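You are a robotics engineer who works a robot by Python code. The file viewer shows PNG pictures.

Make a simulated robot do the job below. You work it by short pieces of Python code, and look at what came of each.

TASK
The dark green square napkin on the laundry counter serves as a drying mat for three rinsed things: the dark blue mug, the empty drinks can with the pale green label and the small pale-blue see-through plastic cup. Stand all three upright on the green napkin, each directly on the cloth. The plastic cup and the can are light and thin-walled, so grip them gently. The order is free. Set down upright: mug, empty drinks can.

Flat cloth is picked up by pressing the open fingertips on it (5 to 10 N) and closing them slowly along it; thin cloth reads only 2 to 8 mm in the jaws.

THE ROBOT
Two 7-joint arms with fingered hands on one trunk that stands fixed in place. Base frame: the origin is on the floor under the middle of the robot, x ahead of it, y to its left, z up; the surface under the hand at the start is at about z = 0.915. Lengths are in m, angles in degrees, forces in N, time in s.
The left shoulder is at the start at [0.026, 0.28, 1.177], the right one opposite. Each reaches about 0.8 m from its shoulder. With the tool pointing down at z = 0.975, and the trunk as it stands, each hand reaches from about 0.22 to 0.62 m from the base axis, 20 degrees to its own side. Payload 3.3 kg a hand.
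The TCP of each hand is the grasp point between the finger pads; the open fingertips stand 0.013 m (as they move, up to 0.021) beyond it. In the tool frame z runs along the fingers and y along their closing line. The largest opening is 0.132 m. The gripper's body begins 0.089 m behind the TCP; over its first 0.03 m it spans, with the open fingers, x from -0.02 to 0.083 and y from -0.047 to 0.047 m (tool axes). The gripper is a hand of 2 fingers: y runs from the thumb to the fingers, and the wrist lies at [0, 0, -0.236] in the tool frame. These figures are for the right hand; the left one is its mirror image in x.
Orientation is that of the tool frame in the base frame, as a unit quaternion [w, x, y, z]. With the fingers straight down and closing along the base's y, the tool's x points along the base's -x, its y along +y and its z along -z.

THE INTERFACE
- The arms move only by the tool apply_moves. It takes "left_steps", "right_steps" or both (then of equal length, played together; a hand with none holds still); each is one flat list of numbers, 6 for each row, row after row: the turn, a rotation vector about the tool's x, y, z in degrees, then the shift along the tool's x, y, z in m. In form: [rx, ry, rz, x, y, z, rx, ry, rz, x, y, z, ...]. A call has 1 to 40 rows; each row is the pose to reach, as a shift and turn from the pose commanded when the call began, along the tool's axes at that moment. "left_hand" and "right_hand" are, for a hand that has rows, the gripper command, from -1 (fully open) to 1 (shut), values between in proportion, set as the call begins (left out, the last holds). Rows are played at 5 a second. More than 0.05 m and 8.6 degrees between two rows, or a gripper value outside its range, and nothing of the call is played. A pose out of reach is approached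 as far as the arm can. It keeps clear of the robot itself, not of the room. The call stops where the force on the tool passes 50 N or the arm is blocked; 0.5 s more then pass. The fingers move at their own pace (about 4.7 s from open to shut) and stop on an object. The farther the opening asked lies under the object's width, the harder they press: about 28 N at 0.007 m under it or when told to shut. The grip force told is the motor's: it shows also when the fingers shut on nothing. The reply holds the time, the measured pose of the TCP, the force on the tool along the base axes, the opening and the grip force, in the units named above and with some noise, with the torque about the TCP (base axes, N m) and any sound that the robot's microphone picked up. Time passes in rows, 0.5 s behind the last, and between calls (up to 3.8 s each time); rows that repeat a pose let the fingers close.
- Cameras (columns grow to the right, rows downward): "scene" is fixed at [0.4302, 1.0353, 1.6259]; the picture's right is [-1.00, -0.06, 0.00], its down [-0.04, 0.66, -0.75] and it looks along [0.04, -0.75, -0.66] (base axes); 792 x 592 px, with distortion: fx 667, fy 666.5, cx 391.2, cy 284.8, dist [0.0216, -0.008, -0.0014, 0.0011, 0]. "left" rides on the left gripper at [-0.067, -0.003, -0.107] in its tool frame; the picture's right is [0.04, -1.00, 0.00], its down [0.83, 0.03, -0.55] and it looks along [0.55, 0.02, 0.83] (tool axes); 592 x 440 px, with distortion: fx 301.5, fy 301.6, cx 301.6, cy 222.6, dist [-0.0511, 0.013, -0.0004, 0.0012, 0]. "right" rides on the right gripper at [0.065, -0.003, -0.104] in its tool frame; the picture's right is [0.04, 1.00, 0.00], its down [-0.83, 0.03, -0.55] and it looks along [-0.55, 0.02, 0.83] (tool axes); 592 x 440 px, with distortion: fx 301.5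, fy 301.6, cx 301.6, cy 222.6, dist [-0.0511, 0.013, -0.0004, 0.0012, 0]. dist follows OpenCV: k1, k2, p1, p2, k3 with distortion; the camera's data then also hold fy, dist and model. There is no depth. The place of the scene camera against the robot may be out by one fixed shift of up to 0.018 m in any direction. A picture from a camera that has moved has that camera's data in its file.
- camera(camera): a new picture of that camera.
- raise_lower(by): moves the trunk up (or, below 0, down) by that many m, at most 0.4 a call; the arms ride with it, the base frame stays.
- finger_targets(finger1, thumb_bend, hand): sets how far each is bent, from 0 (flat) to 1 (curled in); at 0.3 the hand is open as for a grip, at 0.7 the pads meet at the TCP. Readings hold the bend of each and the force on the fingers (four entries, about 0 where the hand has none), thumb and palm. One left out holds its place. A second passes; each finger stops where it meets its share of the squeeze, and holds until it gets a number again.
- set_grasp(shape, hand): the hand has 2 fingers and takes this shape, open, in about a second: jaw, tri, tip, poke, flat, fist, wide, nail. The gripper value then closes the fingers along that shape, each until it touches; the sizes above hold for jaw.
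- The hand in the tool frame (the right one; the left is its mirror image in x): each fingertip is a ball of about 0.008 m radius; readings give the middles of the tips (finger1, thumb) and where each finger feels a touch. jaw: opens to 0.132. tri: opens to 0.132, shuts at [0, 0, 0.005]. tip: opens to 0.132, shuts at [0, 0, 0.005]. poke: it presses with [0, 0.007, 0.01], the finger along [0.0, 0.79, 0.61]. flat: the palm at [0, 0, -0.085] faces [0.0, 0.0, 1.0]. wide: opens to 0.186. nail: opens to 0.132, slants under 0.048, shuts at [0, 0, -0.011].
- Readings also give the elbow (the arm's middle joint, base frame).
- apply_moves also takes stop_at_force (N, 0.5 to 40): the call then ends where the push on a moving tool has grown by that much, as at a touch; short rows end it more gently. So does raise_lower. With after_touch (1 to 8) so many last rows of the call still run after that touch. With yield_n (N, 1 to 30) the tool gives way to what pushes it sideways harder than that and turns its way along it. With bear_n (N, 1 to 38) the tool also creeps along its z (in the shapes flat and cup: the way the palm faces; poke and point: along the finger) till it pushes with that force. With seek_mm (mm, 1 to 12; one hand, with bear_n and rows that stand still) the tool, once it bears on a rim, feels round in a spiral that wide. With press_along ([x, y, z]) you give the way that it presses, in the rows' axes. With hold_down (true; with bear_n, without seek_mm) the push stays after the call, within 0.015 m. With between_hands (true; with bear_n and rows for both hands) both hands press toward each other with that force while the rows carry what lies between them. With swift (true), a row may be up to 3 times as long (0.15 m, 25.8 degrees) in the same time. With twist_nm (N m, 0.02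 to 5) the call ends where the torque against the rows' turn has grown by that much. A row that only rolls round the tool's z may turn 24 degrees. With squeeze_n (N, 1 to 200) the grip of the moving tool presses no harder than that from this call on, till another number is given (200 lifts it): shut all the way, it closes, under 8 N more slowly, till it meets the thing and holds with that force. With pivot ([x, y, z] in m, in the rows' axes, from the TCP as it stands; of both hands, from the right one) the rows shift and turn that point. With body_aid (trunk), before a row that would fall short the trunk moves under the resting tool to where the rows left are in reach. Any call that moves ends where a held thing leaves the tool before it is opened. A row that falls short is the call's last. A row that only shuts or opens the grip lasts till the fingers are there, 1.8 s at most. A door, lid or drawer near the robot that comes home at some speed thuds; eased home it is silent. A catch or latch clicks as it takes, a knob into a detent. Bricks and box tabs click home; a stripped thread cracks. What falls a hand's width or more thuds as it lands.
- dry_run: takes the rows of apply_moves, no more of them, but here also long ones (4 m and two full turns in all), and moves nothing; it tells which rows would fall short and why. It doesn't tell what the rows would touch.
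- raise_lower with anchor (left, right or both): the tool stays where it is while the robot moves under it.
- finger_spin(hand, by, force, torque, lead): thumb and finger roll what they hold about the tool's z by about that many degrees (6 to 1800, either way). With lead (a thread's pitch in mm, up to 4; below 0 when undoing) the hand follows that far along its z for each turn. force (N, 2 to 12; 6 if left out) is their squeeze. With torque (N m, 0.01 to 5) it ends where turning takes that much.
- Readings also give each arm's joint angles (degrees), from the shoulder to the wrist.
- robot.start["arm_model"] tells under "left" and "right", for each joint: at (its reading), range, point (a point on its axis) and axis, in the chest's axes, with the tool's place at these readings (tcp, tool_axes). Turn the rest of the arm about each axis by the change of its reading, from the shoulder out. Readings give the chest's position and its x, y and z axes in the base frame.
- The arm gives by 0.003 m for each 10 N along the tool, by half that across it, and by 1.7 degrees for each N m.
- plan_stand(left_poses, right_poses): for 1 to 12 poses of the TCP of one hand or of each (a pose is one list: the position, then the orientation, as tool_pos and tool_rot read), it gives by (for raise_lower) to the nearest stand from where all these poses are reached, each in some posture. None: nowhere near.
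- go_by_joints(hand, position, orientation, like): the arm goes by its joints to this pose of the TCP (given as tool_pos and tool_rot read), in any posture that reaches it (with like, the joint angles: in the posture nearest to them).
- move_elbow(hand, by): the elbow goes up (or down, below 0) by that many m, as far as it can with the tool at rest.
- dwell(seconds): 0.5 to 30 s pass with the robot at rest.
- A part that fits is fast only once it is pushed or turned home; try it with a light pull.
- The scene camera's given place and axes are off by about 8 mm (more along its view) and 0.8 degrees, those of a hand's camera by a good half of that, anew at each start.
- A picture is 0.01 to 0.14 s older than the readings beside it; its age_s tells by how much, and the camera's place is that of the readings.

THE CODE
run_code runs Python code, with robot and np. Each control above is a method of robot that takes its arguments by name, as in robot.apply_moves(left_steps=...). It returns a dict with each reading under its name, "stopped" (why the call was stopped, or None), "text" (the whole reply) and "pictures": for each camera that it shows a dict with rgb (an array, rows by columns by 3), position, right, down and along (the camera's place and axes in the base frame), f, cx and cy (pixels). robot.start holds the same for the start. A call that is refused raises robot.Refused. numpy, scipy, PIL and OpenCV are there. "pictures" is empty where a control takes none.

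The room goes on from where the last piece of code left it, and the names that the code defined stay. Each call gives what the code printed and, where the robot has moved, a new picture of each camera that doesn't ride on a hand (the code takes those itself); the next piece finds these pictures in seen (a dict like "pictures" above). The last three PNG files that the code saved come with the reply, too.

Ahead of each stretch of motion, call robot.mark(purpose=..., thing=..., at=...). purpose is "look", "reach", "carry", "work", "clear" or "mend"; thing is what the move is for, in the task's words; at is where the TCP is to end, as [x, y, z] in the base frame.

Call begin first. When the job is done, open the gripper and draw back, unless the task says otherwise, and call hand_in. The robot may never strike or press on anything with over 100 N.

Request:
begin()

```text
The code runs in /workdir/runs/start0.
time: 0.0
left_tool_pos: [0.1886, 0.2907, 1.1087]
left_tool_rot: [0.0, 0.001, 1.0, -0.001]
left_force: [0.5, 0.3, 0.0]
left_moment: [0.02, -0.01, -0.02]
left_gripper_width: 0.1317
left_grip_force: 0.0
left_shape: jaw
left_bend: [0.3, 0.3]
left_finger forces: [0.0, 0.1, 0.0, 0.0, 0.0, 0.0]
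left_fingertips: [[0.0002, 0.0746, 0.0049], [-0.0001, -0.0747, 0.0048]]
left_joint angles: [9.3, 138.8, 43.0, 143.3, -54.7, 61.5, -87.8]
left_elbow: [0.0166, 0.458, 1.41]
right_tool_pos: [0.28, 0.0452, 1.1905]
right_tool_rot: [-0.001, -0.001, 1.0, -0.001]
right_force: [0.2, -0.3, 0.2]
right_moment: [0.0, 0.04, 0.01]
right_gripper_width: 0.1318
right_grip_force: 0.1
right_shape: jaw
right_bend: [0.3, 0.3]
right_finger forces: [0.0, 0.1, 0.0, 0.1, 0.0, 0.1]
right_fingertips: [[0.0002, 0.0739, 0.0045], [-0.0003, -0.0739, 0.0051]]
right_joint angles: [167.1, -18.5, -135.8, 73.6, 19.6, 82.5, 156.6]
right_elbow: [0.114, -0.1701, 1.4356]
trunk travel left (down, up): [-0.459, 0.302]
chest position: [0.0094, 0.0016, 1.1778]
chest axes: [[0.9995, -0.0001, -0.0324], [0.0, 1.0, -0.0018], [0.0324, 0.0018, 0.9995]]
at 0 s; pictures: scene
```

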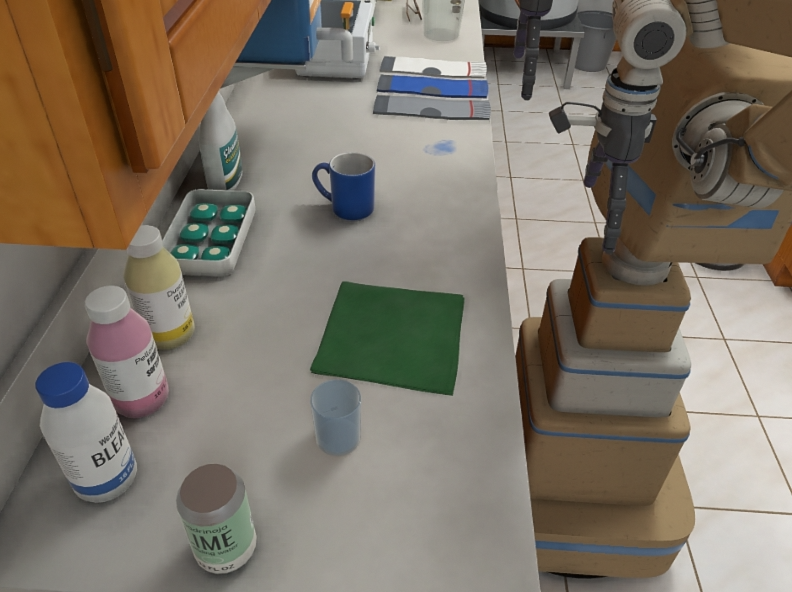

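```python
from PIL import Image
import cv2, json
print(robot.start.keys())
print(robot.start['arm_model'])
pics={}
for c in ['scene','left','right']:
    r=robot.camera(camera=c)
    p=r['pictures'][c]
    pics[c]=p
    print(c,{k:v for k,v in p.items() if k!='rgb'})
    im=Image.fromarray(p['rgb'])
    if c=='scene': im=im.resize((1584,1184),Image.LANCZOS)
    im.save(c+'.png')
print(r['text'])
```

```text
dict_keys(['stopped', 'text', 'time', 'left_tool_pos', 'left_tool_rot', 'left_force', 'left_moment', 'left_gripper_width', 'left_grip_force', 'left_shape', 'left_bend', 'left_finger forces', 'left_fingertips', 'left_joint angles', 'left_elbow', 'right_tool_pos', 'right_tool_rot', 'right_force', 'right_moment', 'right_gripper_width', 'right_grip_force', 'right_shape', 'right_bend', 'right_finger forces', 'right_fingertips', 'right_joint angles', 'right_elbow', 'trunk travel left (down, up)', 'chest position', 'chest axes', 'pictures', 'arm_model'])
{'left': {'at': [9.31, 138.83, 42.97, 143.3, -54.67, 61.54, -87.78], 'range': [[-66.0, 170.0], [-23.0, 147.0], [-147.0, 147.0], [2.0, 144.0], [-84.0, 84.0], [-115.0, 115.0], [-172.0, 172.0]], 'point': [[0.0177, 0.2121, 0.0013], [0.0177, 0.2781, 0.0014], [0.007, 0.3355, 0.0664], [0.0002, 0.4549, 0.2339], [0.1091, 0.2892, 0.2076], [0.1724, 0.2869, 0.1759], [0.1743, 0.287, 0.121]], 'axis': [[0.0001, -1.0, -0.0018], [0.9865, -0.0002, 0.1636], [0.1232, -0.6569, -0.7438], [0.7513, 0.5515, -0.3626], [-0.4463, 0.0196, -0.8947], [0.0378, 0.9993, 0.003], [-0.0337, -0.0018, 0.9994]], 'slides': [False, False, False, False, False, False, False], 'tcp': [0.1804, 0.2873, -0.0603], 'tool_axes': [[-0.9994, -0.0008, -0.0337], [-0.0009, 1.0, 0.0017], [0.0337, 0.0018, -0.9994]]}, 'right': {'at': [167.09, -18.5, -135.79, 73.64, 19.65, 82.55, 156.63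], 'range': [[-66.0, 170.0], [-23.0, 147.0], [-147.0, 147.0], [2.0, 144.0], [-84.0, 84.0], [-115.0, 115.0], [-172.0, 172.0]], 'point': [[0.0178, -0.2163, 0.0005], [0.0178, -0.2823, 0.0004], [0.0361, -0.2547, 0.0812], [0.0973, -0.1716, 0.2593], [0.2331, -0.0249, 0.268], [0.2612, 0.0395, 0.2599], [0.263, 0.0396, 0.205]], 'axis': [[0.0001, -1.0, -0.0018], [0.9752, 0.0004, -0.2215], [0.2101, 0.3157, 0.9253], [-0.7304, 0.6798, -0.0662], [0.0185, 0.1165, 0.993], [-0.9174, 0.3968, -0.0294], [0.0332, 0.0025, -0.9994]], 'slides': [False, False, False, False, False, False, False], 'tcp': [0.269, 0.0401, 0.0237], 'tool_axes': [[-0.9994, 0.0001, -0.0332], [0.0, 1.0, 0.0025], [0.0332, 0.0025, -0.9994]]}}
scene {'position': array([0.4302, 1.0353, 1.6259]), 'right': array([-0.9984, -0.0571,  0.    ]), 'down': array([-0.0376,  0.6573, -0.7527]), 'along': array([ 0.043 , -0.7515, -0.6583]), 'f': 667.0, 'cx': 391.2, 'cy': 284.8, 'fy': 666.5, 'dist': array([ 0.0216, -0.008 , -0.0014,  0.0011,  0.    ]), 'model': 'radial', 'age_s': 0.041}
left {'position': array([0.2559, 0.2893, 1.2141]), 'right': array([-3.940e-02, -9.992e-01,  4.000e-04]), 'down': array([-0.8327,  0.0331,  0.5528]), 'along': array([-0.5523,  0.0216, -0.8334]), 'f': 301.5, 'cx': 301.6, 'cy': 222.6, 'fy': 301.6, 'dist': array([-0.0511,  0.013 , -0.0004,  0.0012,  0.    ]), 'model': 'radial', 'age_s': 0.043}
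right {'position': array([0.2165, 0.0408, 1.2944]), 'right': array([-4.100e-02,  9.992e-01, -3.000e-04]), 'down': array([0.8328, 0.0343, 0.5525]), 'along': array([ 0.5521,  0.0224, -0.8335]), 'f': 301.5, 'cx': 301.6, 'cy': 222.6, 'fy': 301.6, 'dist': array([-0.0511,  0.013 , -0.0004,  0.0012,  0.    ]), 'model': 'radial', 'age_s': 0.042}
taken
at 0 s; pictures: scene.png, left.png, right.png
```

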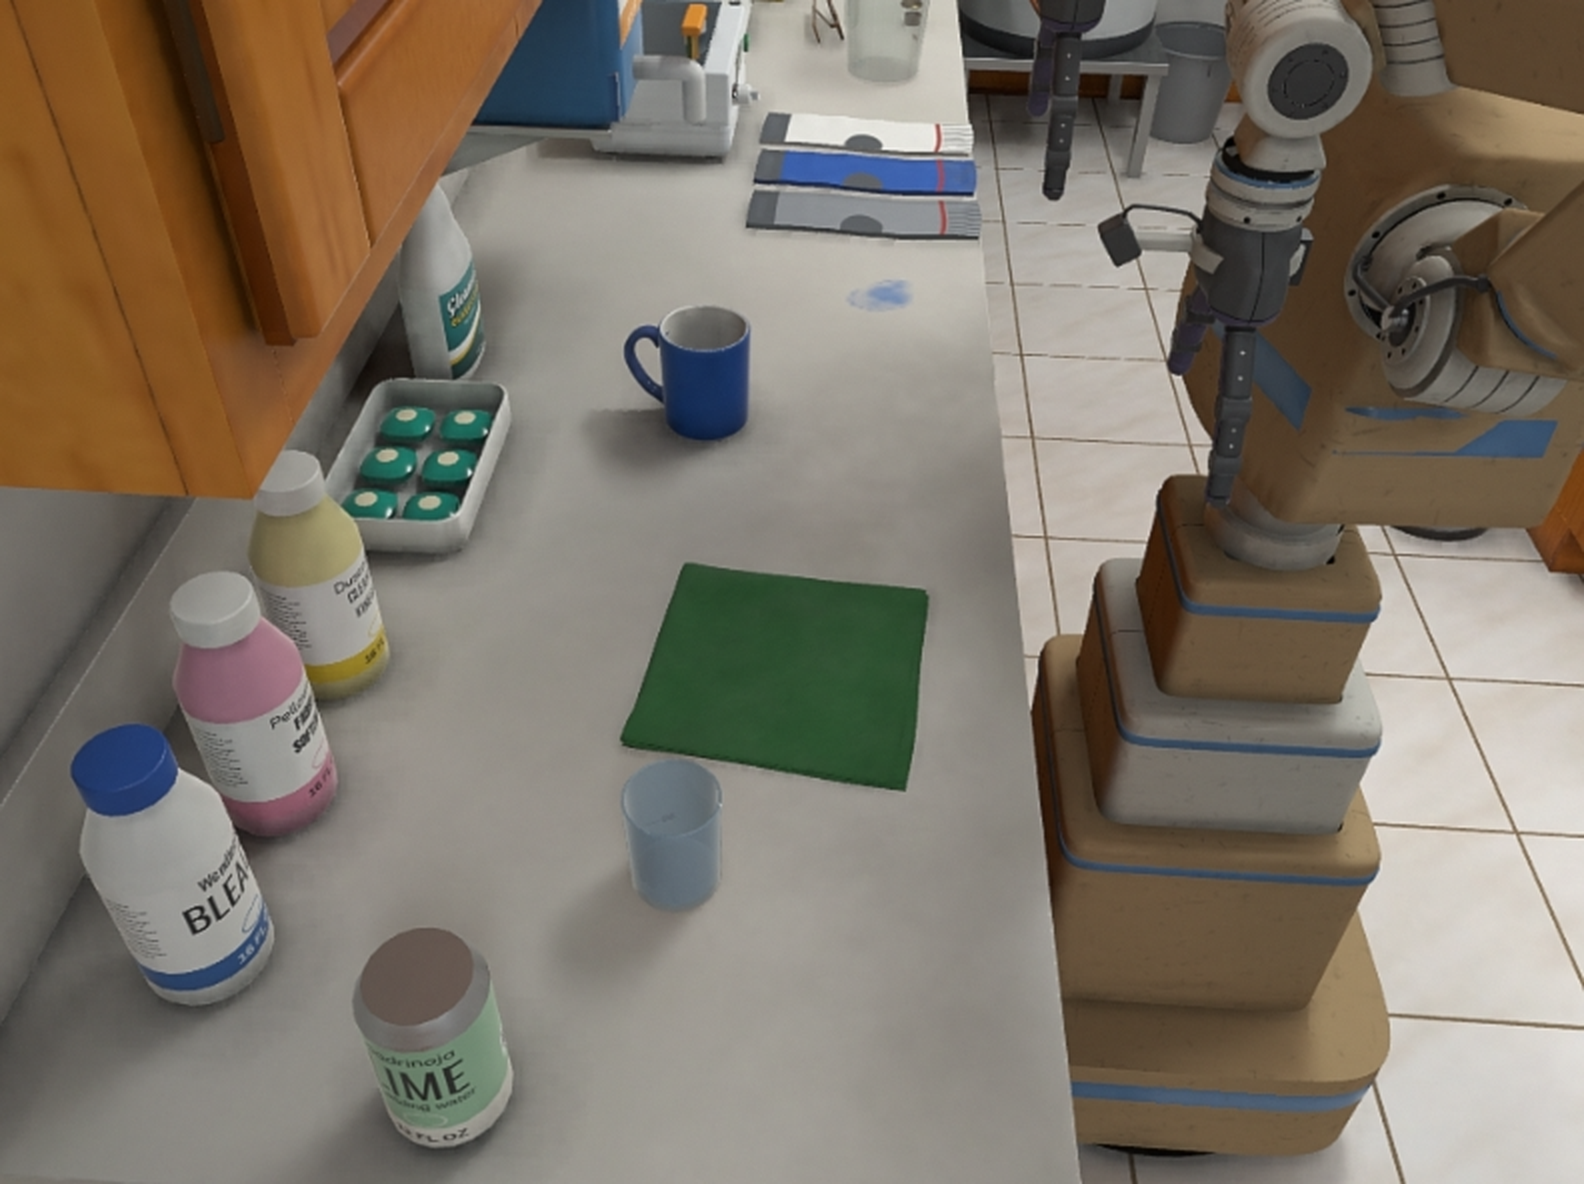

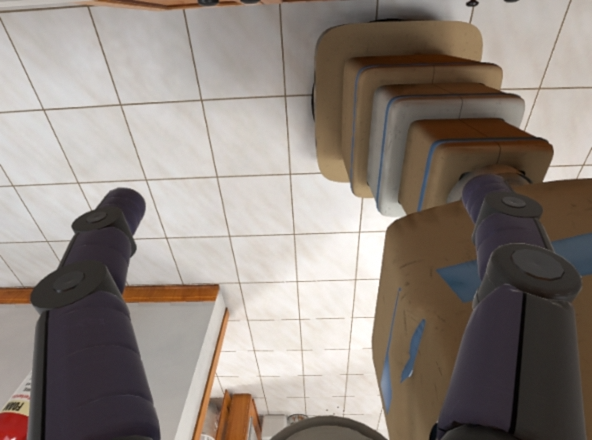

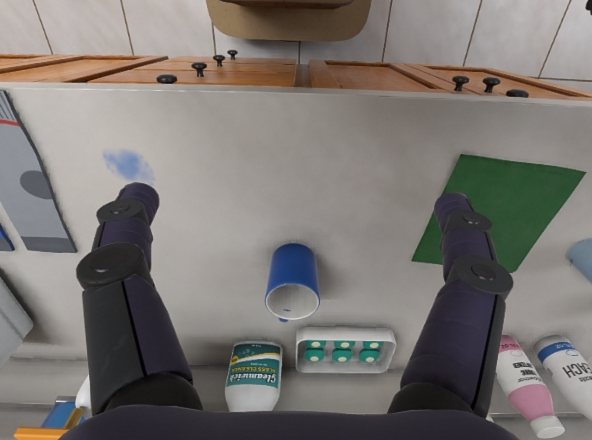

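```python
def ray(p,u,v):
    K=np.array([[p['f'],0,p['cx']],[0,p['fy'],p['cy']],[0,0,1]])
    n=cv2.undistortPoints(np.array([[[u,v]]],float),K,np.array(p['dist']))[0,0]
    d=n[0]*np.array(p['right'])+n[1]*np.array(p['down'])+np.array(p['along'])
    return d/np.linalg.norm(d)
def onz(p,u,v,z):
    d=ray(p,u,v);o=np.array(p['position'])
    return o+d*(z-o[2])/d[2]
def proj(p,P):
    P=np.atleast_2d(P)-np.array(p['position'])
    R=np.array([p['right'],p['down'],p['along']])
    K=np.array([[p['f'],0,p['cx']],[0,p['fy'],p['cy']],[0,0,1]])
    return cv2.projectPoints(P@R.T,np.zeros(3),np.zeros(3),K,np.array(p['dist']))[0][:,0]
def crop(p,box,s,name):
    im=Image.fromarray(p['rgb']).crop(box)
    im=im.resize((im.width*s,im.height*s),Image.BICUBIC); im.save(name); return im
S=pics['scene']
crop(S,(160,440,280,592),7,'a.png')
crop(S,(290,360,390,470),8,'b.png')
crop(S,(295,135,395,235),8,'c.png')
for n,uv in dict(n1=(342.5,282),n2=(464,295),n3=(453,394),n4=(311,372)).items(): print(n,onz(S,*uv,0.917))
R=pics['right']
for uv in [(461,154),(586,172),(412,260)]: print(onz(R,*uv,0.917))
for uv in [(484,60),(540,590)]: print('edge',onz(S,*uv,0.915))
for uv in [(10,83),(300,90),(580,99)]: print('edge',onz(R,*uv,0.915))
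```

```text
n1 [0.55578599 0.22366601 0.917     ]
n2 [0.35983841 0.24402342 0.917     ]
n3 [0.37979004 0.4465618  0.917     ]
n4 [0.57834474 0.41837994 0.917     ]
[0.34924245 0.2568013  0.917     ]
[0.36572577 0.44357361 0.917     ]
[0.53289388 0.23568214 0.917     ]
edge [ 0.28542854 -0.68269632  0.915     ]
edge [0.29134798 0.70587704 0.915     ]
edge [ 0.28202885 -0.30681117  0.915     ]
edge [0.28081493 0.04136004 0.915     ]
edge [0.27275347 0.38345968 0.915     ]
at 0 s; pictures: a.png, b.png, c.png
```

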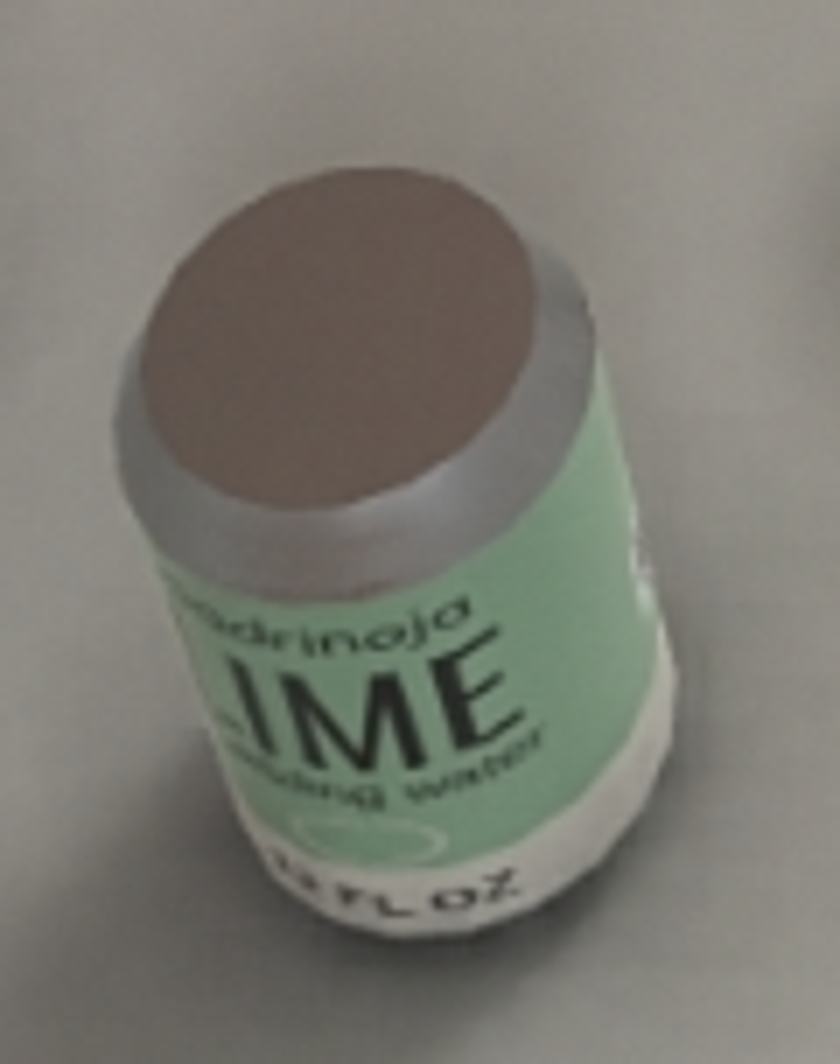

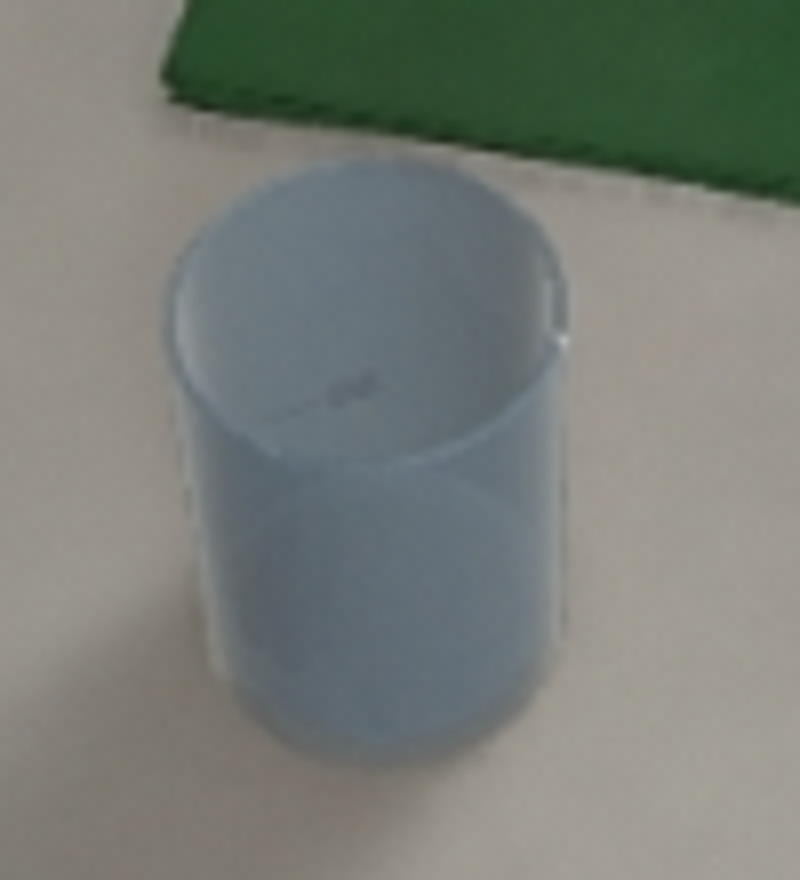

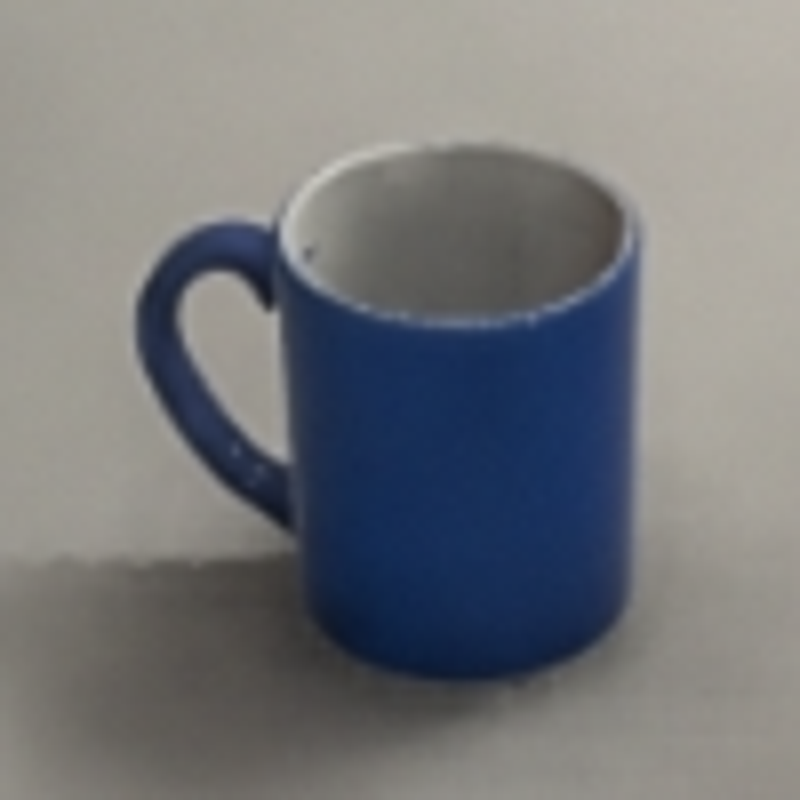

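```python
from scipy.spatial.transform import Rotation as Rot
from PIL import ImageDraw
def Rq(q): return Rot.from_quat([q[1],q[2],q[3],q[0]])
def qR(R):
    q=R.as_quat(); return [float(q[3]),float(q[0]),float(q[1]),float(q[2])]
st=robot.start
def tips(r,h): return np.array(r[h+'_tool_pos'])+Rq(r[h+'_tool_rot']).apply(np.array(r[h+'_fingertips']))
def cropm(p,box,s,name,pts=[],grid=10):
    im=Image.fromarray(p['rgb']).crop(box)
    im=im.resize((im.width*s,im.height*s),Image.BICUBIC); d=ImageDraw.Draw(im)
    for u,v in pts:
        x=(u+.5-box[0])*s;y=(v+.5-box[1])*s
        d.ellipse([x-2,y-2,x+2,y+2],fill='red')
    if grid:
        for u in range((box[0]//grid+1)*grid,box[2],grid):
            x=(u+.5-box[0])*s; d.line([x,0,x,6],fill='yellow'); d.text((x-8,8),str(u),fill='yellow')
        for v in range((box[1]//grid+1)*grid,box[3],grid):
            y=(v+.5-box[1])*s; d.line([0,y,6,y],fill='yellow'); d.text((8,y-5),str(v),fill='yellow')
    im.save(name); return im
T=np.vstack([tips(st,'left'),tips(st,'right')]); print(T); print(proj(S,T))
cropm(S,(500,20,660,270),5,'a.png',proj(S,T))
cropm(R,(390,130,592,300),6,'b.png')
cropm(R,(220,225,410,390),6,'c.png')
```

```text
[[ 0.18854919  0.3652903   1.10365081]
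 [ 0.18855059  0.2159905   1.10404941]
 [ 0.27964306  0.1190903   1.18585277]
 [ 0.28043776 -0.02870932  1.18554707]]
[[614.77024758 254.16324258]
 [594.45515062 188.38163198]
 [530.88162907 102.03130957]
 [521.3820537   60.72597254]]
at 0 s; pictures: a.png, b.png, c.png
```

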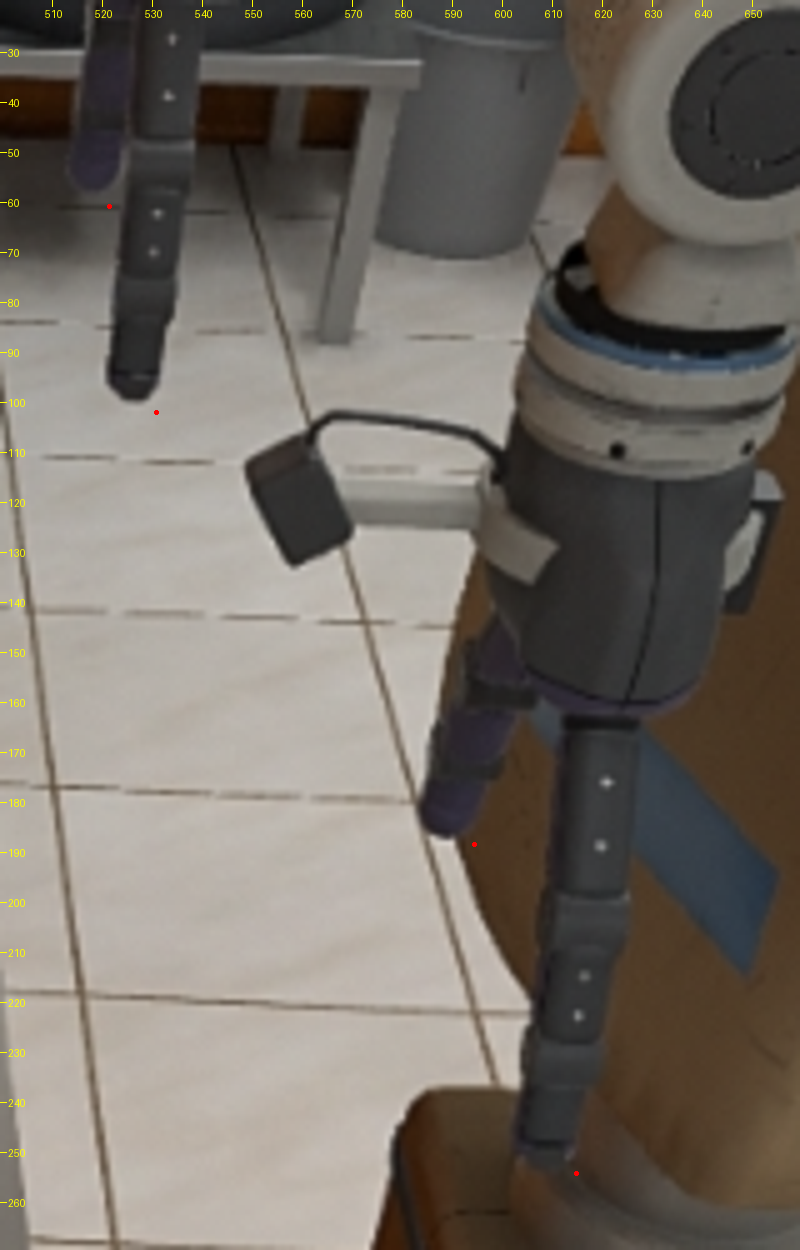

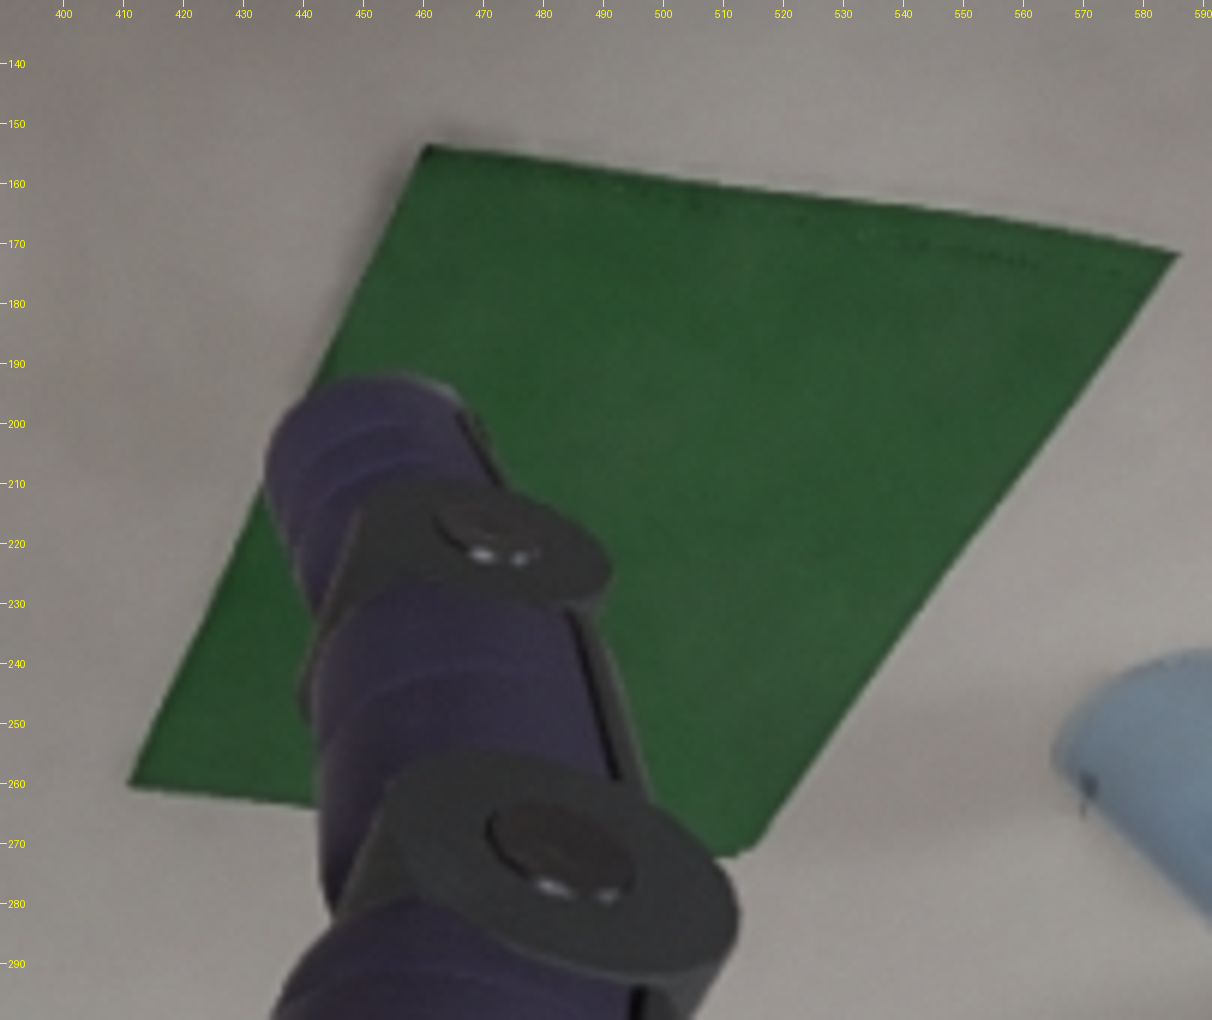

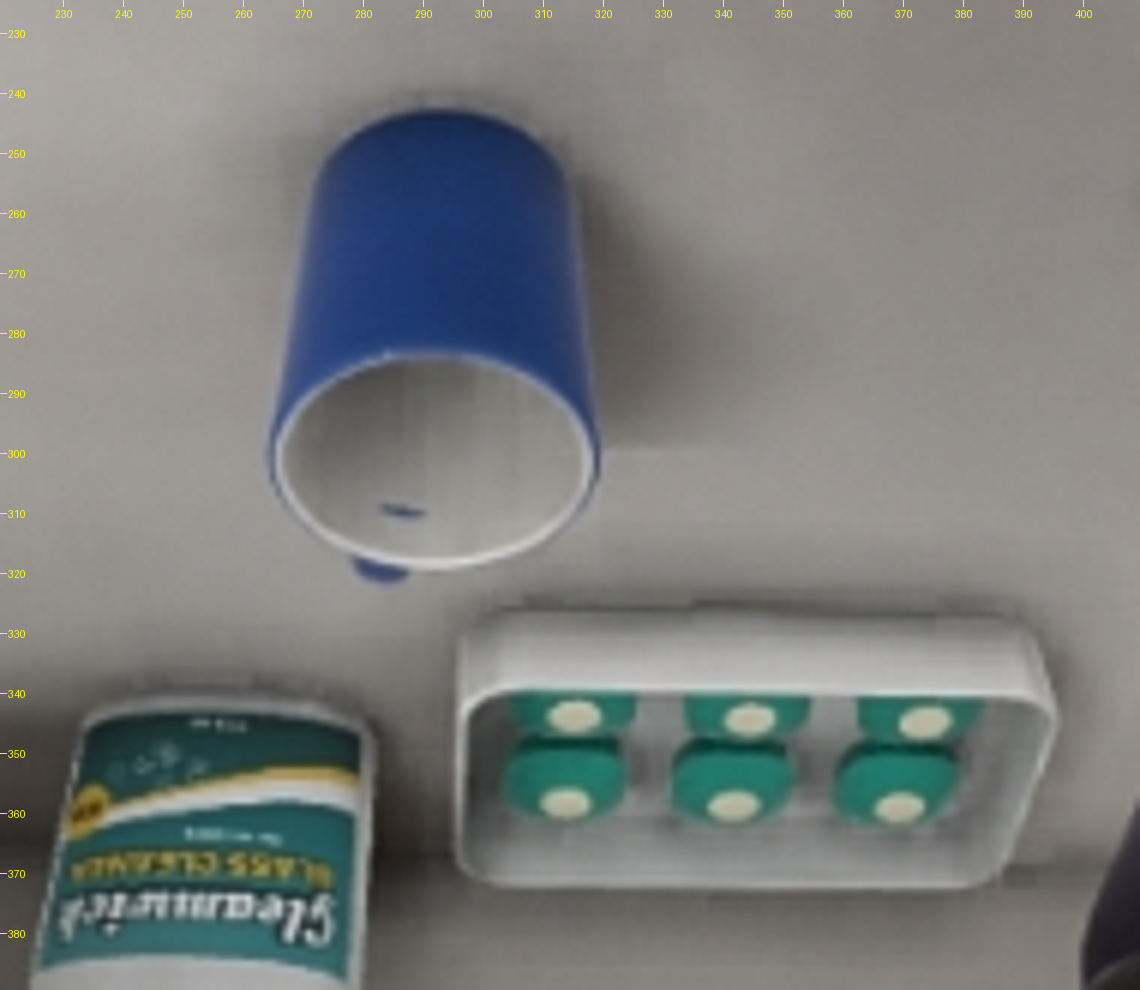

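```python
cropm(S,(295,265,485,410),6,'a.png')
cropm(S,(150,175,270,290),8,'b.png')
L=pics['left']
a=cropm(R,(100,165,180,235),6,'c.png',proj(R,T[2:]))
b=cropm(R,(415,170,495,240),6,'c.png',proj(R,T[2:]))
c=cropm(L,(85,170,165,240),6,'c.png',proj(L,T[:2]))
d=cropm(L,(445,160,525,230),6,'c.png',proj(L,T[:2]))
W=Image.new('RGB',(960,840));W.paste(a,(0,0));W.paste(b,(480,0));W.paste(c,(0,420));W.paste(d,(480,420));W.save('c.png')
print(proj(R,T[2:]),proj(L,T[:2]))
```

```text
[[478.54049304 211.56814342]
 [130.2251366  200.4650789 ]] [[135.53973899 216.98936567]
 [478.63411913 205.80612777]]
at 0 s; pictures: a.png, b.png, c.png
```

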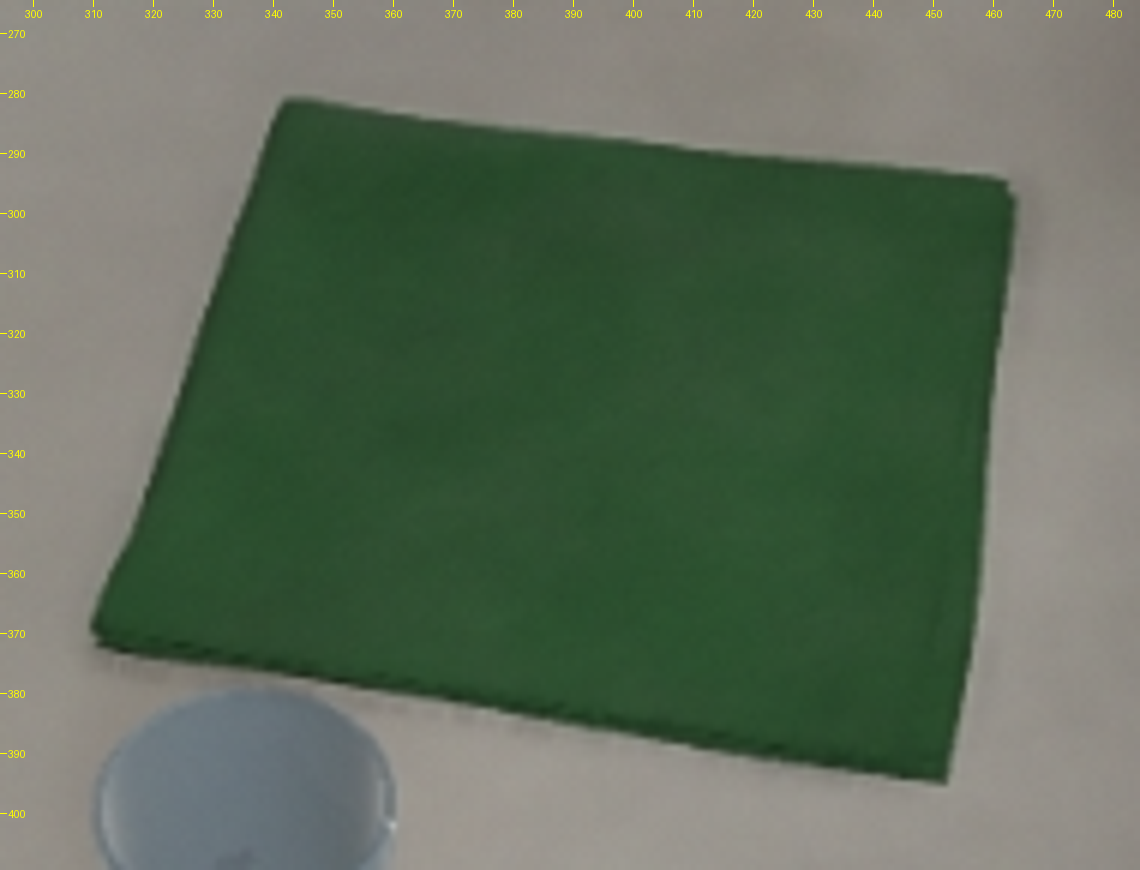

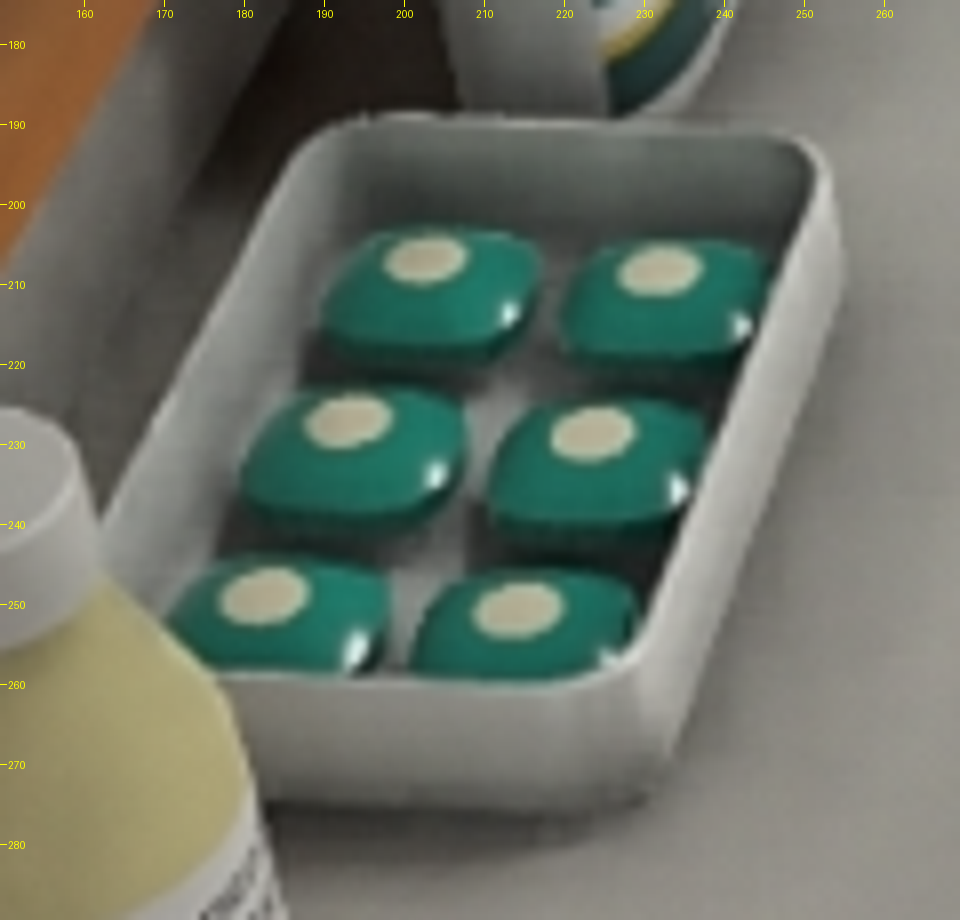

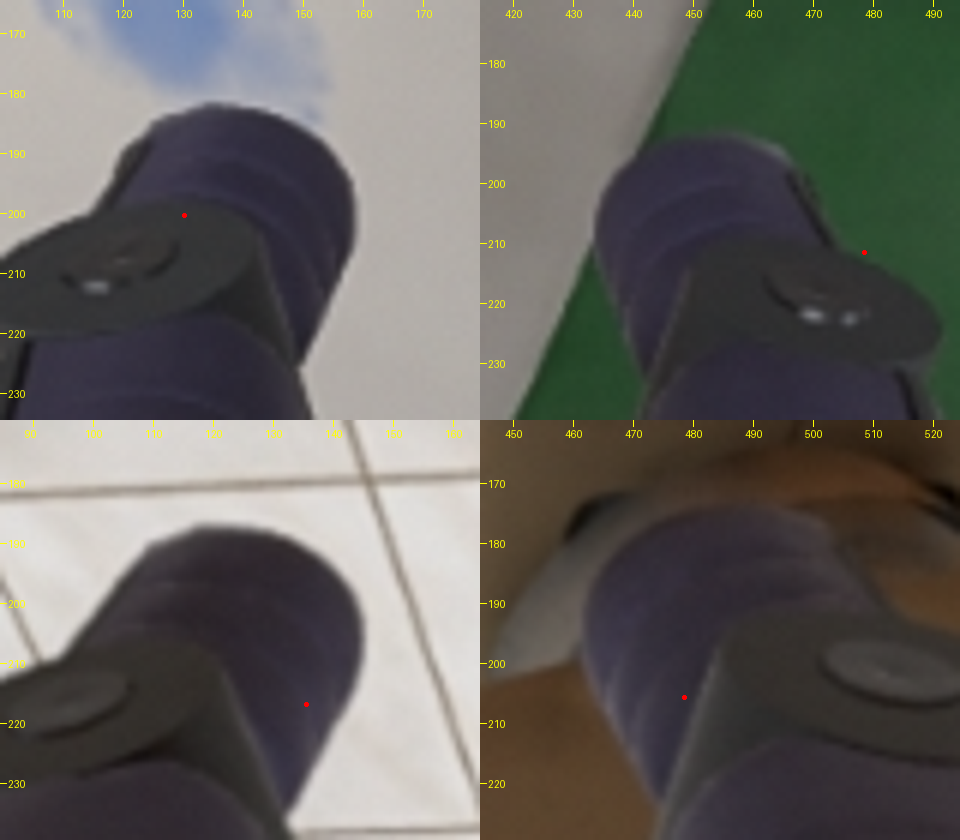

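```python
from scipy.optimize import least_squares
def corr(p,c):
    M=np.array([p['right'],p['down'],p['along']]).T
    q=dict(p); q['position']=np.array(p['position'])+M@c[:3]
    M2=M@Rot.from_rotvec(c[3:6]).as_matrix()
    q['right'],q['down'],q['along']=M2.T
    return q
def cp(box,s,pts): return [((x/s)+box[0]-.5,(y/s)+box[1]-.5) for x,y in pts]
# shared points (scene,right,zprior)
nap_s=[(342,280.8),(463.3,294.8),(452.3,394),(309.8,370)]
nap_r=[(410.7,260.3),(460.7,153.7),(586.3,171.7),(514,272)]
pod_s=cp((150,175),8,[(425,260),(347,421),(263,596),(660,271),(592,434),(518,610)])
pod_r=cp((220,225),6,[(565,803),(734,806),(899,808),(574,716),(749,719),(924,722)])
tip_s=[(608.7,247.7),(588.2,182),(526,94.7),(518,53)]
tip_r=[(453,209.5),(139,201)]
tip_l=[(123.5,206.5),(484,194.5)]
mug_rim_s=cp((295,135),8,[(274,235),(300,185),(360,152),(450,140),(540,153),(610,187),(641,235),(615,282),(545,316),(455,327),(370,316),(300,281)])
mug_base_s=cp((295,135),8,[(330,636),(390,670),(460,680),(540,670),(600,640)])
mug_rim_r=cp((220,225),6,[(268,455),(290,405),(350,362),(430,348),(510,362),(575,405),(601,462),(575,520),(510,558),(435,571),(360,556),(295,515)])
mug_base_r=cp((220,225),6,[(330,160),(380,121),(440,108),(500,121),(550,157)])
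cup_rim_s=cp((290,360),8,[(166,320),(190,245),(270,180),(380,155),(480,180),(545,235),(570,305),(545,385),(470,450),(360,474),(260,455),(190,395)])
cup_base_s=cp((290,360),8,[(235,700),(290,748),(375,767),(460,750),(530,700)])
can_top_s=cp((160,440),7,[(140,375),(165,280),(250,200),(375,166),(470,190),(525,250),(537,310),(505,400),(420,478),(305,510),(210,490),(155,435)])
can_sh_s=cp((160,440),7,[(160,550),(220,590),(300,605),(400,590),(500,535),(570,460),(595,390)])
can_base_s=cp((160,440),7,[(290,895),(350,928),(420,940),(500,925),(590,865),(650,795)])
def circ(p,pts,c,z,r):
    P=np.array([onz(p,u,v,z) for u,v in pts])
    d=np.linalg.norm(P-np.array(p['position']),axis=1)
    return (np.linalg.norm(P[:,:2]-c,axis=1)-r)/d*p['f']*0.8
def unpack(x):
    return dict(cs=x[0:6],cr=x[6:12],cl=x[12:18],z0=x[18],nap=x[19:27].reshape(4,2),pod=x[27:39].reshape(6,2),zp=x[39],mug=x[40:45],cup=x[45:50],can=x[50:56])
def res0(x):
    u=unpack(x); s=corr(S,u['cs']); r=corr(R,u['cr']); l=corr(L,u['cl']); z0=u['z0']
    o=[u['cs'][:3]/[.009,.009,.014],u['cs'][3:]/np.radians(.6),u['cr'][:3]/[.004,.004,.008],u['cr'][3:]/np.radians(.4),u['cl'][:3]/[.004,.004,.008],u['cl'][3:]/np.radians(.4),[(z0-.915)/.003]]
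    N=np.c_[u['nap'],np.full(4,z0+.003)];P=np.c_[u['pod'],np.full(6,u['zp'])]
    o+=[(proj(s,N)-nap_s).ravel()/1.2,(proj(r,N)-nap_r).ravel()/1.2,(proj(s,P)-pod_s).ravel()/.5,(proj(r,P)-pod_r).ravel()/.5]
    o+=[(proj(s,T)-tip_s).ravel()/1,(proj(r,T[2:])-tip_r).ravel()/2.5,(proj(l,T[:2])-tip_l).ravel()/2.5]
    m=u['mug'];o+=[circ(s,mug_rim_s,m[:2],z0+m[2],m[3])/.6,circ(r,mug_rim_r,m[:2],z0+m[2],m[3])/.6,circ(s,mug_base_s,m[:2],z0+.002,m[4])/.6,circ(r,mug_base_r,m[:2],z0+.002,m[4])/.6,[(m[3]-m[4]-.001)/.002]]
    m=u['cup'];o+=[circ(s,cup_rim_s,m[:2],z0+m[2],m[3])/.6,circ(s,cup_base_s,m[:2],z0+.001,m[4])/.6,[(m[3]-m[4]-.001)/.002]]
    m=u['can'];o+=[circ(s,can_top_s,m[:2],z0+m[2],m[3])/.6,circ(s,can_sh_s,m[:2],z0+m[5],m[4])/.6,circ(s,can_base_s,m[:2],z0+.008,m[4])/.8]
    return np.concatenate(o)
x0=np.r_[np.zeros(18),.915,np.array([onz(S,*a,.917)[:2] for a in nap_s]).ravel(),np.array([onz(S,*a,.94)[:2] for a in pod_s]).ravel(),.94,
 .54,.02,.1,.04,.04, .53,.52,.07,.03,.028, .64,.67,.12,.027,.033,.11]
sol=least_squares(res0,x0,x_scale=0.01)
U=unpack(sol.x); np.set_printoptions(precision=4,suppress=True)
sd=unpack(np.sqrt(np.diag(np.linalg.inv(sol.jac.T@sol.jac))))
for k in U: print(k,U[k],'+-',sd[k])
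print(sol.cost,len(sol.fun)); print(np.round(sol.fun,1))
```

```text
cs [ 0.0021  0.0086  0.0069 -0.0043  0.0104 -0.0155] +- [0.0048 0.0034 0.0053 0.0036 0.0043 0.0033]
cr [ 0.0038  0.0007 -0.0132 -0.0048 -0.0014  0.0072] +- [0.0011 0.0009 0.0013 0.0036 0.0044 0.0038]
cl [ 0.0014  0.004   0.0063 -0.0015  0.0007 -0.    ] +- [0.0013 0.0011 0.0012 0.0068 0.0067 0.0057]
z0 0.9165944874717227 +- 0.0018046030349467355
nap [[0.5402 0.243 ]
 [0.3489 0.2649]
 [0.3678 0.4601]
 [0.5625 0.4348]] +- [[0.0025 0.0024]
 [0.0018 0.002 ]
 [0.0021 0.0025]
 [0.0027 0.0027]]
pod [[0.802  0.0913]
 [0.8022 0.1511]
 [0.8024 0.2104]
 [0.7502 0.0912]
 [0.7504 0.1507]
 [0.7505 0.2104]] +- [[0.0032 0.0027]
 [0.0032 0.0026]
 [0.0033 0.0026]
 [0.0029 0.0025]
 [0.0029 0.0024]
 [0.003  0.0024]]
zp 0.9389121983952942 +- 0.002357044528225937
mug [0.5443 0.0425 0.0946 0.0389 0.0359] +- [0.0018 0.0016 0.001  0.0003 0.0009]
cup [0.5121 0.5382 0.0757 0.0297 0.0279] +- [0.0025 0.0029 0.0024 0.0003 0.0014]
can [0.6165 0.6893 0.1178 0.0269 0.0336 0.1046] +- [0.0035 0.003  0.0023 0.0003 0.001  0.0017]
13.917732553879764 153
[ 0.2  1.   0.5 -0.4  1.  -1.5  0.9  0.2 -1.7 -0.7 -0.2  1.   0.4  1.
  0.8 -0.2  0.1 -0.   0.5  0.2 -0.7  0.1  0.8  0.1 -0.5  0.2  0.5  0.5
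  0.4 -0.5  0.   0.5  0.3 -0.5  0.2  0.  -0.3 -0.   0.2 -0.   0.1  0.1
 -0.   0.  -0.1 -0.   0.1  0.2  0.  -0.2 -0.1 -0.1 -0.   0.   0.1  0.1
  0.1 -0.1 -0.1 -0.9 -0.1  0.4  0.1  0.3 -0.5 -0.5  0.1  0.8 -0.4 -0.1
 -0.1  0.1  0.1 -0.   0.1  0.2  0.3  0.5 -0.5 -1.3 -0.9  0.4  0.4 -0.2
 -0.7 -0.6 -0.3  0.7  0.1  0.3  0.1 -0.  -0.   0.8  0.6 -0.   0.4 -0.2
  0.  -0.4 -0.2 -0.3  0.1  0.4 -0.2 -0.1  0.3 -0.1 -0.2  1.  -0.   0.2
  0.   0.3 -0.2 -0.3  0.  -0.   0.2 -0.1  0.2 -0.2 -0.4  0.1  0.1 -0.
  0.   0.4 -0.   0.4  0.1 -0.2 -0.2 -0.2 -0.  -0.2 -0.   0.   0.3  0.1
 -0.4 -0.1 -0.2 -0.1 -0.1  0.7  0.3 -0.1 -0.1  0.2  0.3 -0.5  0.1]
at 0 s; pictures: none, as the robot has not moved
```

```python
from scipy.interpolate import CubicSpline, PchipInterpolator
Sc=corr(S,U['cs']); Z0=U['z0']
for z in (1.30,1.35,1.40): print('cab',z,onz(Sc,127,248,z),onz(Sc,272,0,z),onz(Sc,150,170,z+.02))
for n,uv in dict(bleach=(103,475),pink=(140,398),yellow=(168,330)).items(): print(n,onz(Sc,*uv,Z0))
R0=Rq([0,0,1,0])
def ori(az,tilt): return Rot.from_euler('z',az,degrees=True)*Rot.from_euler('y',-tilt,degrees=True)*R0
cmd=dict(p=np.array(st['left_tool_pos']),R=Rq(st['left_tool_rot']))
def rows(poses):
    o=[]
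    for p,Rr in poses:
        o+=list((cmd['R'].inv()*Rr).as_rotvec(degrees=True))+list(cmd['R'].inv().apply(np.array(p)-cmd['p']))
    return [float(a) for a in o]
NC=U['nap'].mean(0); e1=U['nap'][0]+U['nap'][3]-U['nap'][1]-U['nap'][2]; e1/=np.linalg.norm(e1); e2=np.array([-e1[1],e1[0]])
def nap(a,b): return NC+a*e1+b*e2
print(NC,e1,nap(.045,.043),nap(-.01,-.042),nap(-.046,.047))
def tcp(xy,h,az,t,back=0,d=0.011):
    Rr=ori(az,t); return np.r_[xy[:2],Z0+h]-Rr.apply([0,0,d+back]),Rr
for t in (40,45,50,55,60):
    ps=[tcp(U['can'],.08,35,t,.09),tcp(U['can'],.08,35,t),tcp(U['can'][:2]-[.02,.03],.18,35,t),tcp(nap(.045,.043),.18,15,t),tcp(nap(.045,.043),.08,15,t),tcp(nap(.045,.043),.08,15,t,.09)]
    print(t,robot.dry_run(left_steps=rows(ps))['text'])
```

```text
cab 1.3 [0.6437 0.6534 1.3   ] [0.6398 0.1089 1.3   ] [0.6476 0.5761 1.32  ]
cab 1.35 [0.6095 0.7141 1.35  ] [0.6062 0.2561 1.35  ] [0.6104 0.654  1.37  ]
cab 1.4 [0.5752 0.7748 1.4   ] [0.5726 0.4032 1.4   ] [0.5731 0.7319 1.42  ]
bleach [0.7819 0.6119 0.9166]
pink [0.778  0.496  0.9166]
yellow [0.7803 0.3703 0.9166]
[0.4548 0.3507] [ 0.9926 -0.1214] [0.5047 0.3879] [0.4398 0.3102] [0.4149 0.4029]
40 left hand would fall short: row 2 (row 2: joint 1, 2 at its end (1 is at the shoulder); short by 0.007 m and 0.0 degrees; another posture of the arm reaches the last pose; with body_aid the robot looks for a place from which the rows are in reach)
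left fingertips at the last pose, as now bent (base frame): [[0.425, 0.443, 1.072], [0.464, 0.3, 1.072]]
45 every row is in reach
left fingertips at the last pose, as now bent (base frame): [[0.419, 0.442, 1.066], [0.458, 0.298, 1.066]]
50 every row is in reach
left fingertips at the last pose, as now bent (base frame): [[0.413, 0.44, 1.06], [0.452, 0.297, 1.06]]
55 left hand would fall short: row 6 (row 6: joint 2, 4 at its end (1 is at the shoulder); short by 0.022 m and 0.0 degrees; the last pose is in reach with the trunk moved by -0.1 m; with body_aid the robot looks for a place from which the rows are in reach)
left fingertips at the last pose, as now bent (base frame): [[0.409, 0.439, 1.053], [0.447, 0.295, 1.053]]
60 left hand would fall short: row 6 (row 6: joint 2, 4 at its end (1 is at the shoulder); short by 0.038 m and 0.0 degrees; the last pose is in reach with the trunk moved by 0.1 m; with body_aid the robot looks for a place from which the rows are in reach)
left fingertips at the last pose, as now bent (base frame): [[0.404, 0.438, 1.046], [0.443, 0.294, 1.046]]
at 0 s; pictures: scene
```

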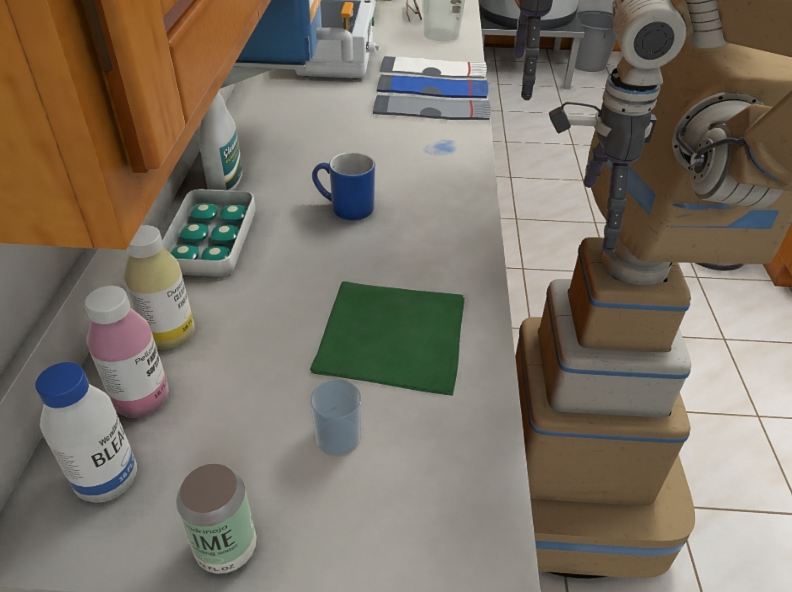

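```python
PC,PM,PU=nap(.046,.043),nap(-.012,-.042),nap(-.046,.048)
t=48
seq=[tcp(U['can'],.08,35,t,.09),tcp(U['can'],.08,35,t),tcp(PC,.18,12,t),tcp(PC,.08,12,t),tcp(PC,.08,12,t,.08)]
for tm,am in((25,-15),(30,-15),(20,-15)):
  s2=seq+[tcp(U['mug'],.07,am,tm,.09),tcp(U['mug'],.07,am,tm),tcp(U['mug'],.12,am,tm),tcp(PM,.12,-5,tm),tcp(PM,.07,-5,tm),tcp(PM,.07,-5,tm,.1),
   tcp(U['cup'],.052,-10,18,.1),tcp(U['cup'],.052,-10,18),tcp(PU,.1,-38,18),tcp(PU,.052,-38,18),tcp(PU,.052,-38,18,.13)]
  print(tm,robot.dry_run(left_steps=rows(s2))['text'])
# handle direction
Rc=corr(R,U['cr'])
for z in (0.075,0.08,.085):
    a=onz(Rc,286.5,309.7,Z0+z)[:2]-U['mug'][:2]; print(a,np.linalg.norm(a),np.degrees(np.arctan2(a[1],a[0])))
    a=onz(Rc,283.3,319,Z0+z)[:2]-U['mug'][:2]; print(a,np.linalg.norm(a),np.degrees(np.arctan2(a[1],a[0])))
```

```text
25 left hand would fall short: row 6, 7, 8, 9 (row 6: joint 2, 5 at its end (1 is at the shoulder); short by 0.174 m and 19.0 degrees; another posture of the arm reaches the last pose; with body_aid the robot looks for a place from which the rows are in reach)
left fingertips at the last pose, as now bent (base frame): [[0.426, 0.488, 1.1], [0.335, 0.37, 1.099]]
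30 left hand would fall short: row 6, 7, 8, 9 (row 6: joint 2, 5 at its end (1 is at the shoulder); short by 0.164 m and 16.0 degrees; another posture of the arm reaches the last pose; with body_aid the robot looks for a place from which the rows are in reach)
left fingertips at the last pose, as now bent (base frame): [[0.426, 0.488, 1.1], [0.335, 0.37, 1.099]]
20 left hand would fall short: row 6, 7, 8, 9 (row 6: joint 2, 5 at its end (1 is at the shoulder); short by 0.182 m and 22.0 degrees; another posture of the arm reaches the last pose; with body_aid the robot looks for a place from which the rows are in reach)
left fingertips at the last pose, as now bent (base frame): [[0.426, 0.488, 1.1], [0.335, 0.37, 1.099]]
[ 0.0403 -0.0083] 0.04115885212518678 -11.612226396796023
[ 0.063  -0.0133] 0.06442879717218183 -11.934621306926687
[ 0.0344 -0.0081] 0.03529836938720685 -13.307426751037434
[ 0.0567 -0.0131] 0.05819846596725793 -12.991605268858082
[ 0.0284 -0.008 ] 0.029481054267203186 -15.674444185407106
[ 0.0504 -0.0128] 0.0519926836082896 -14.301448689882838
at 0 s; pictures: scene
```

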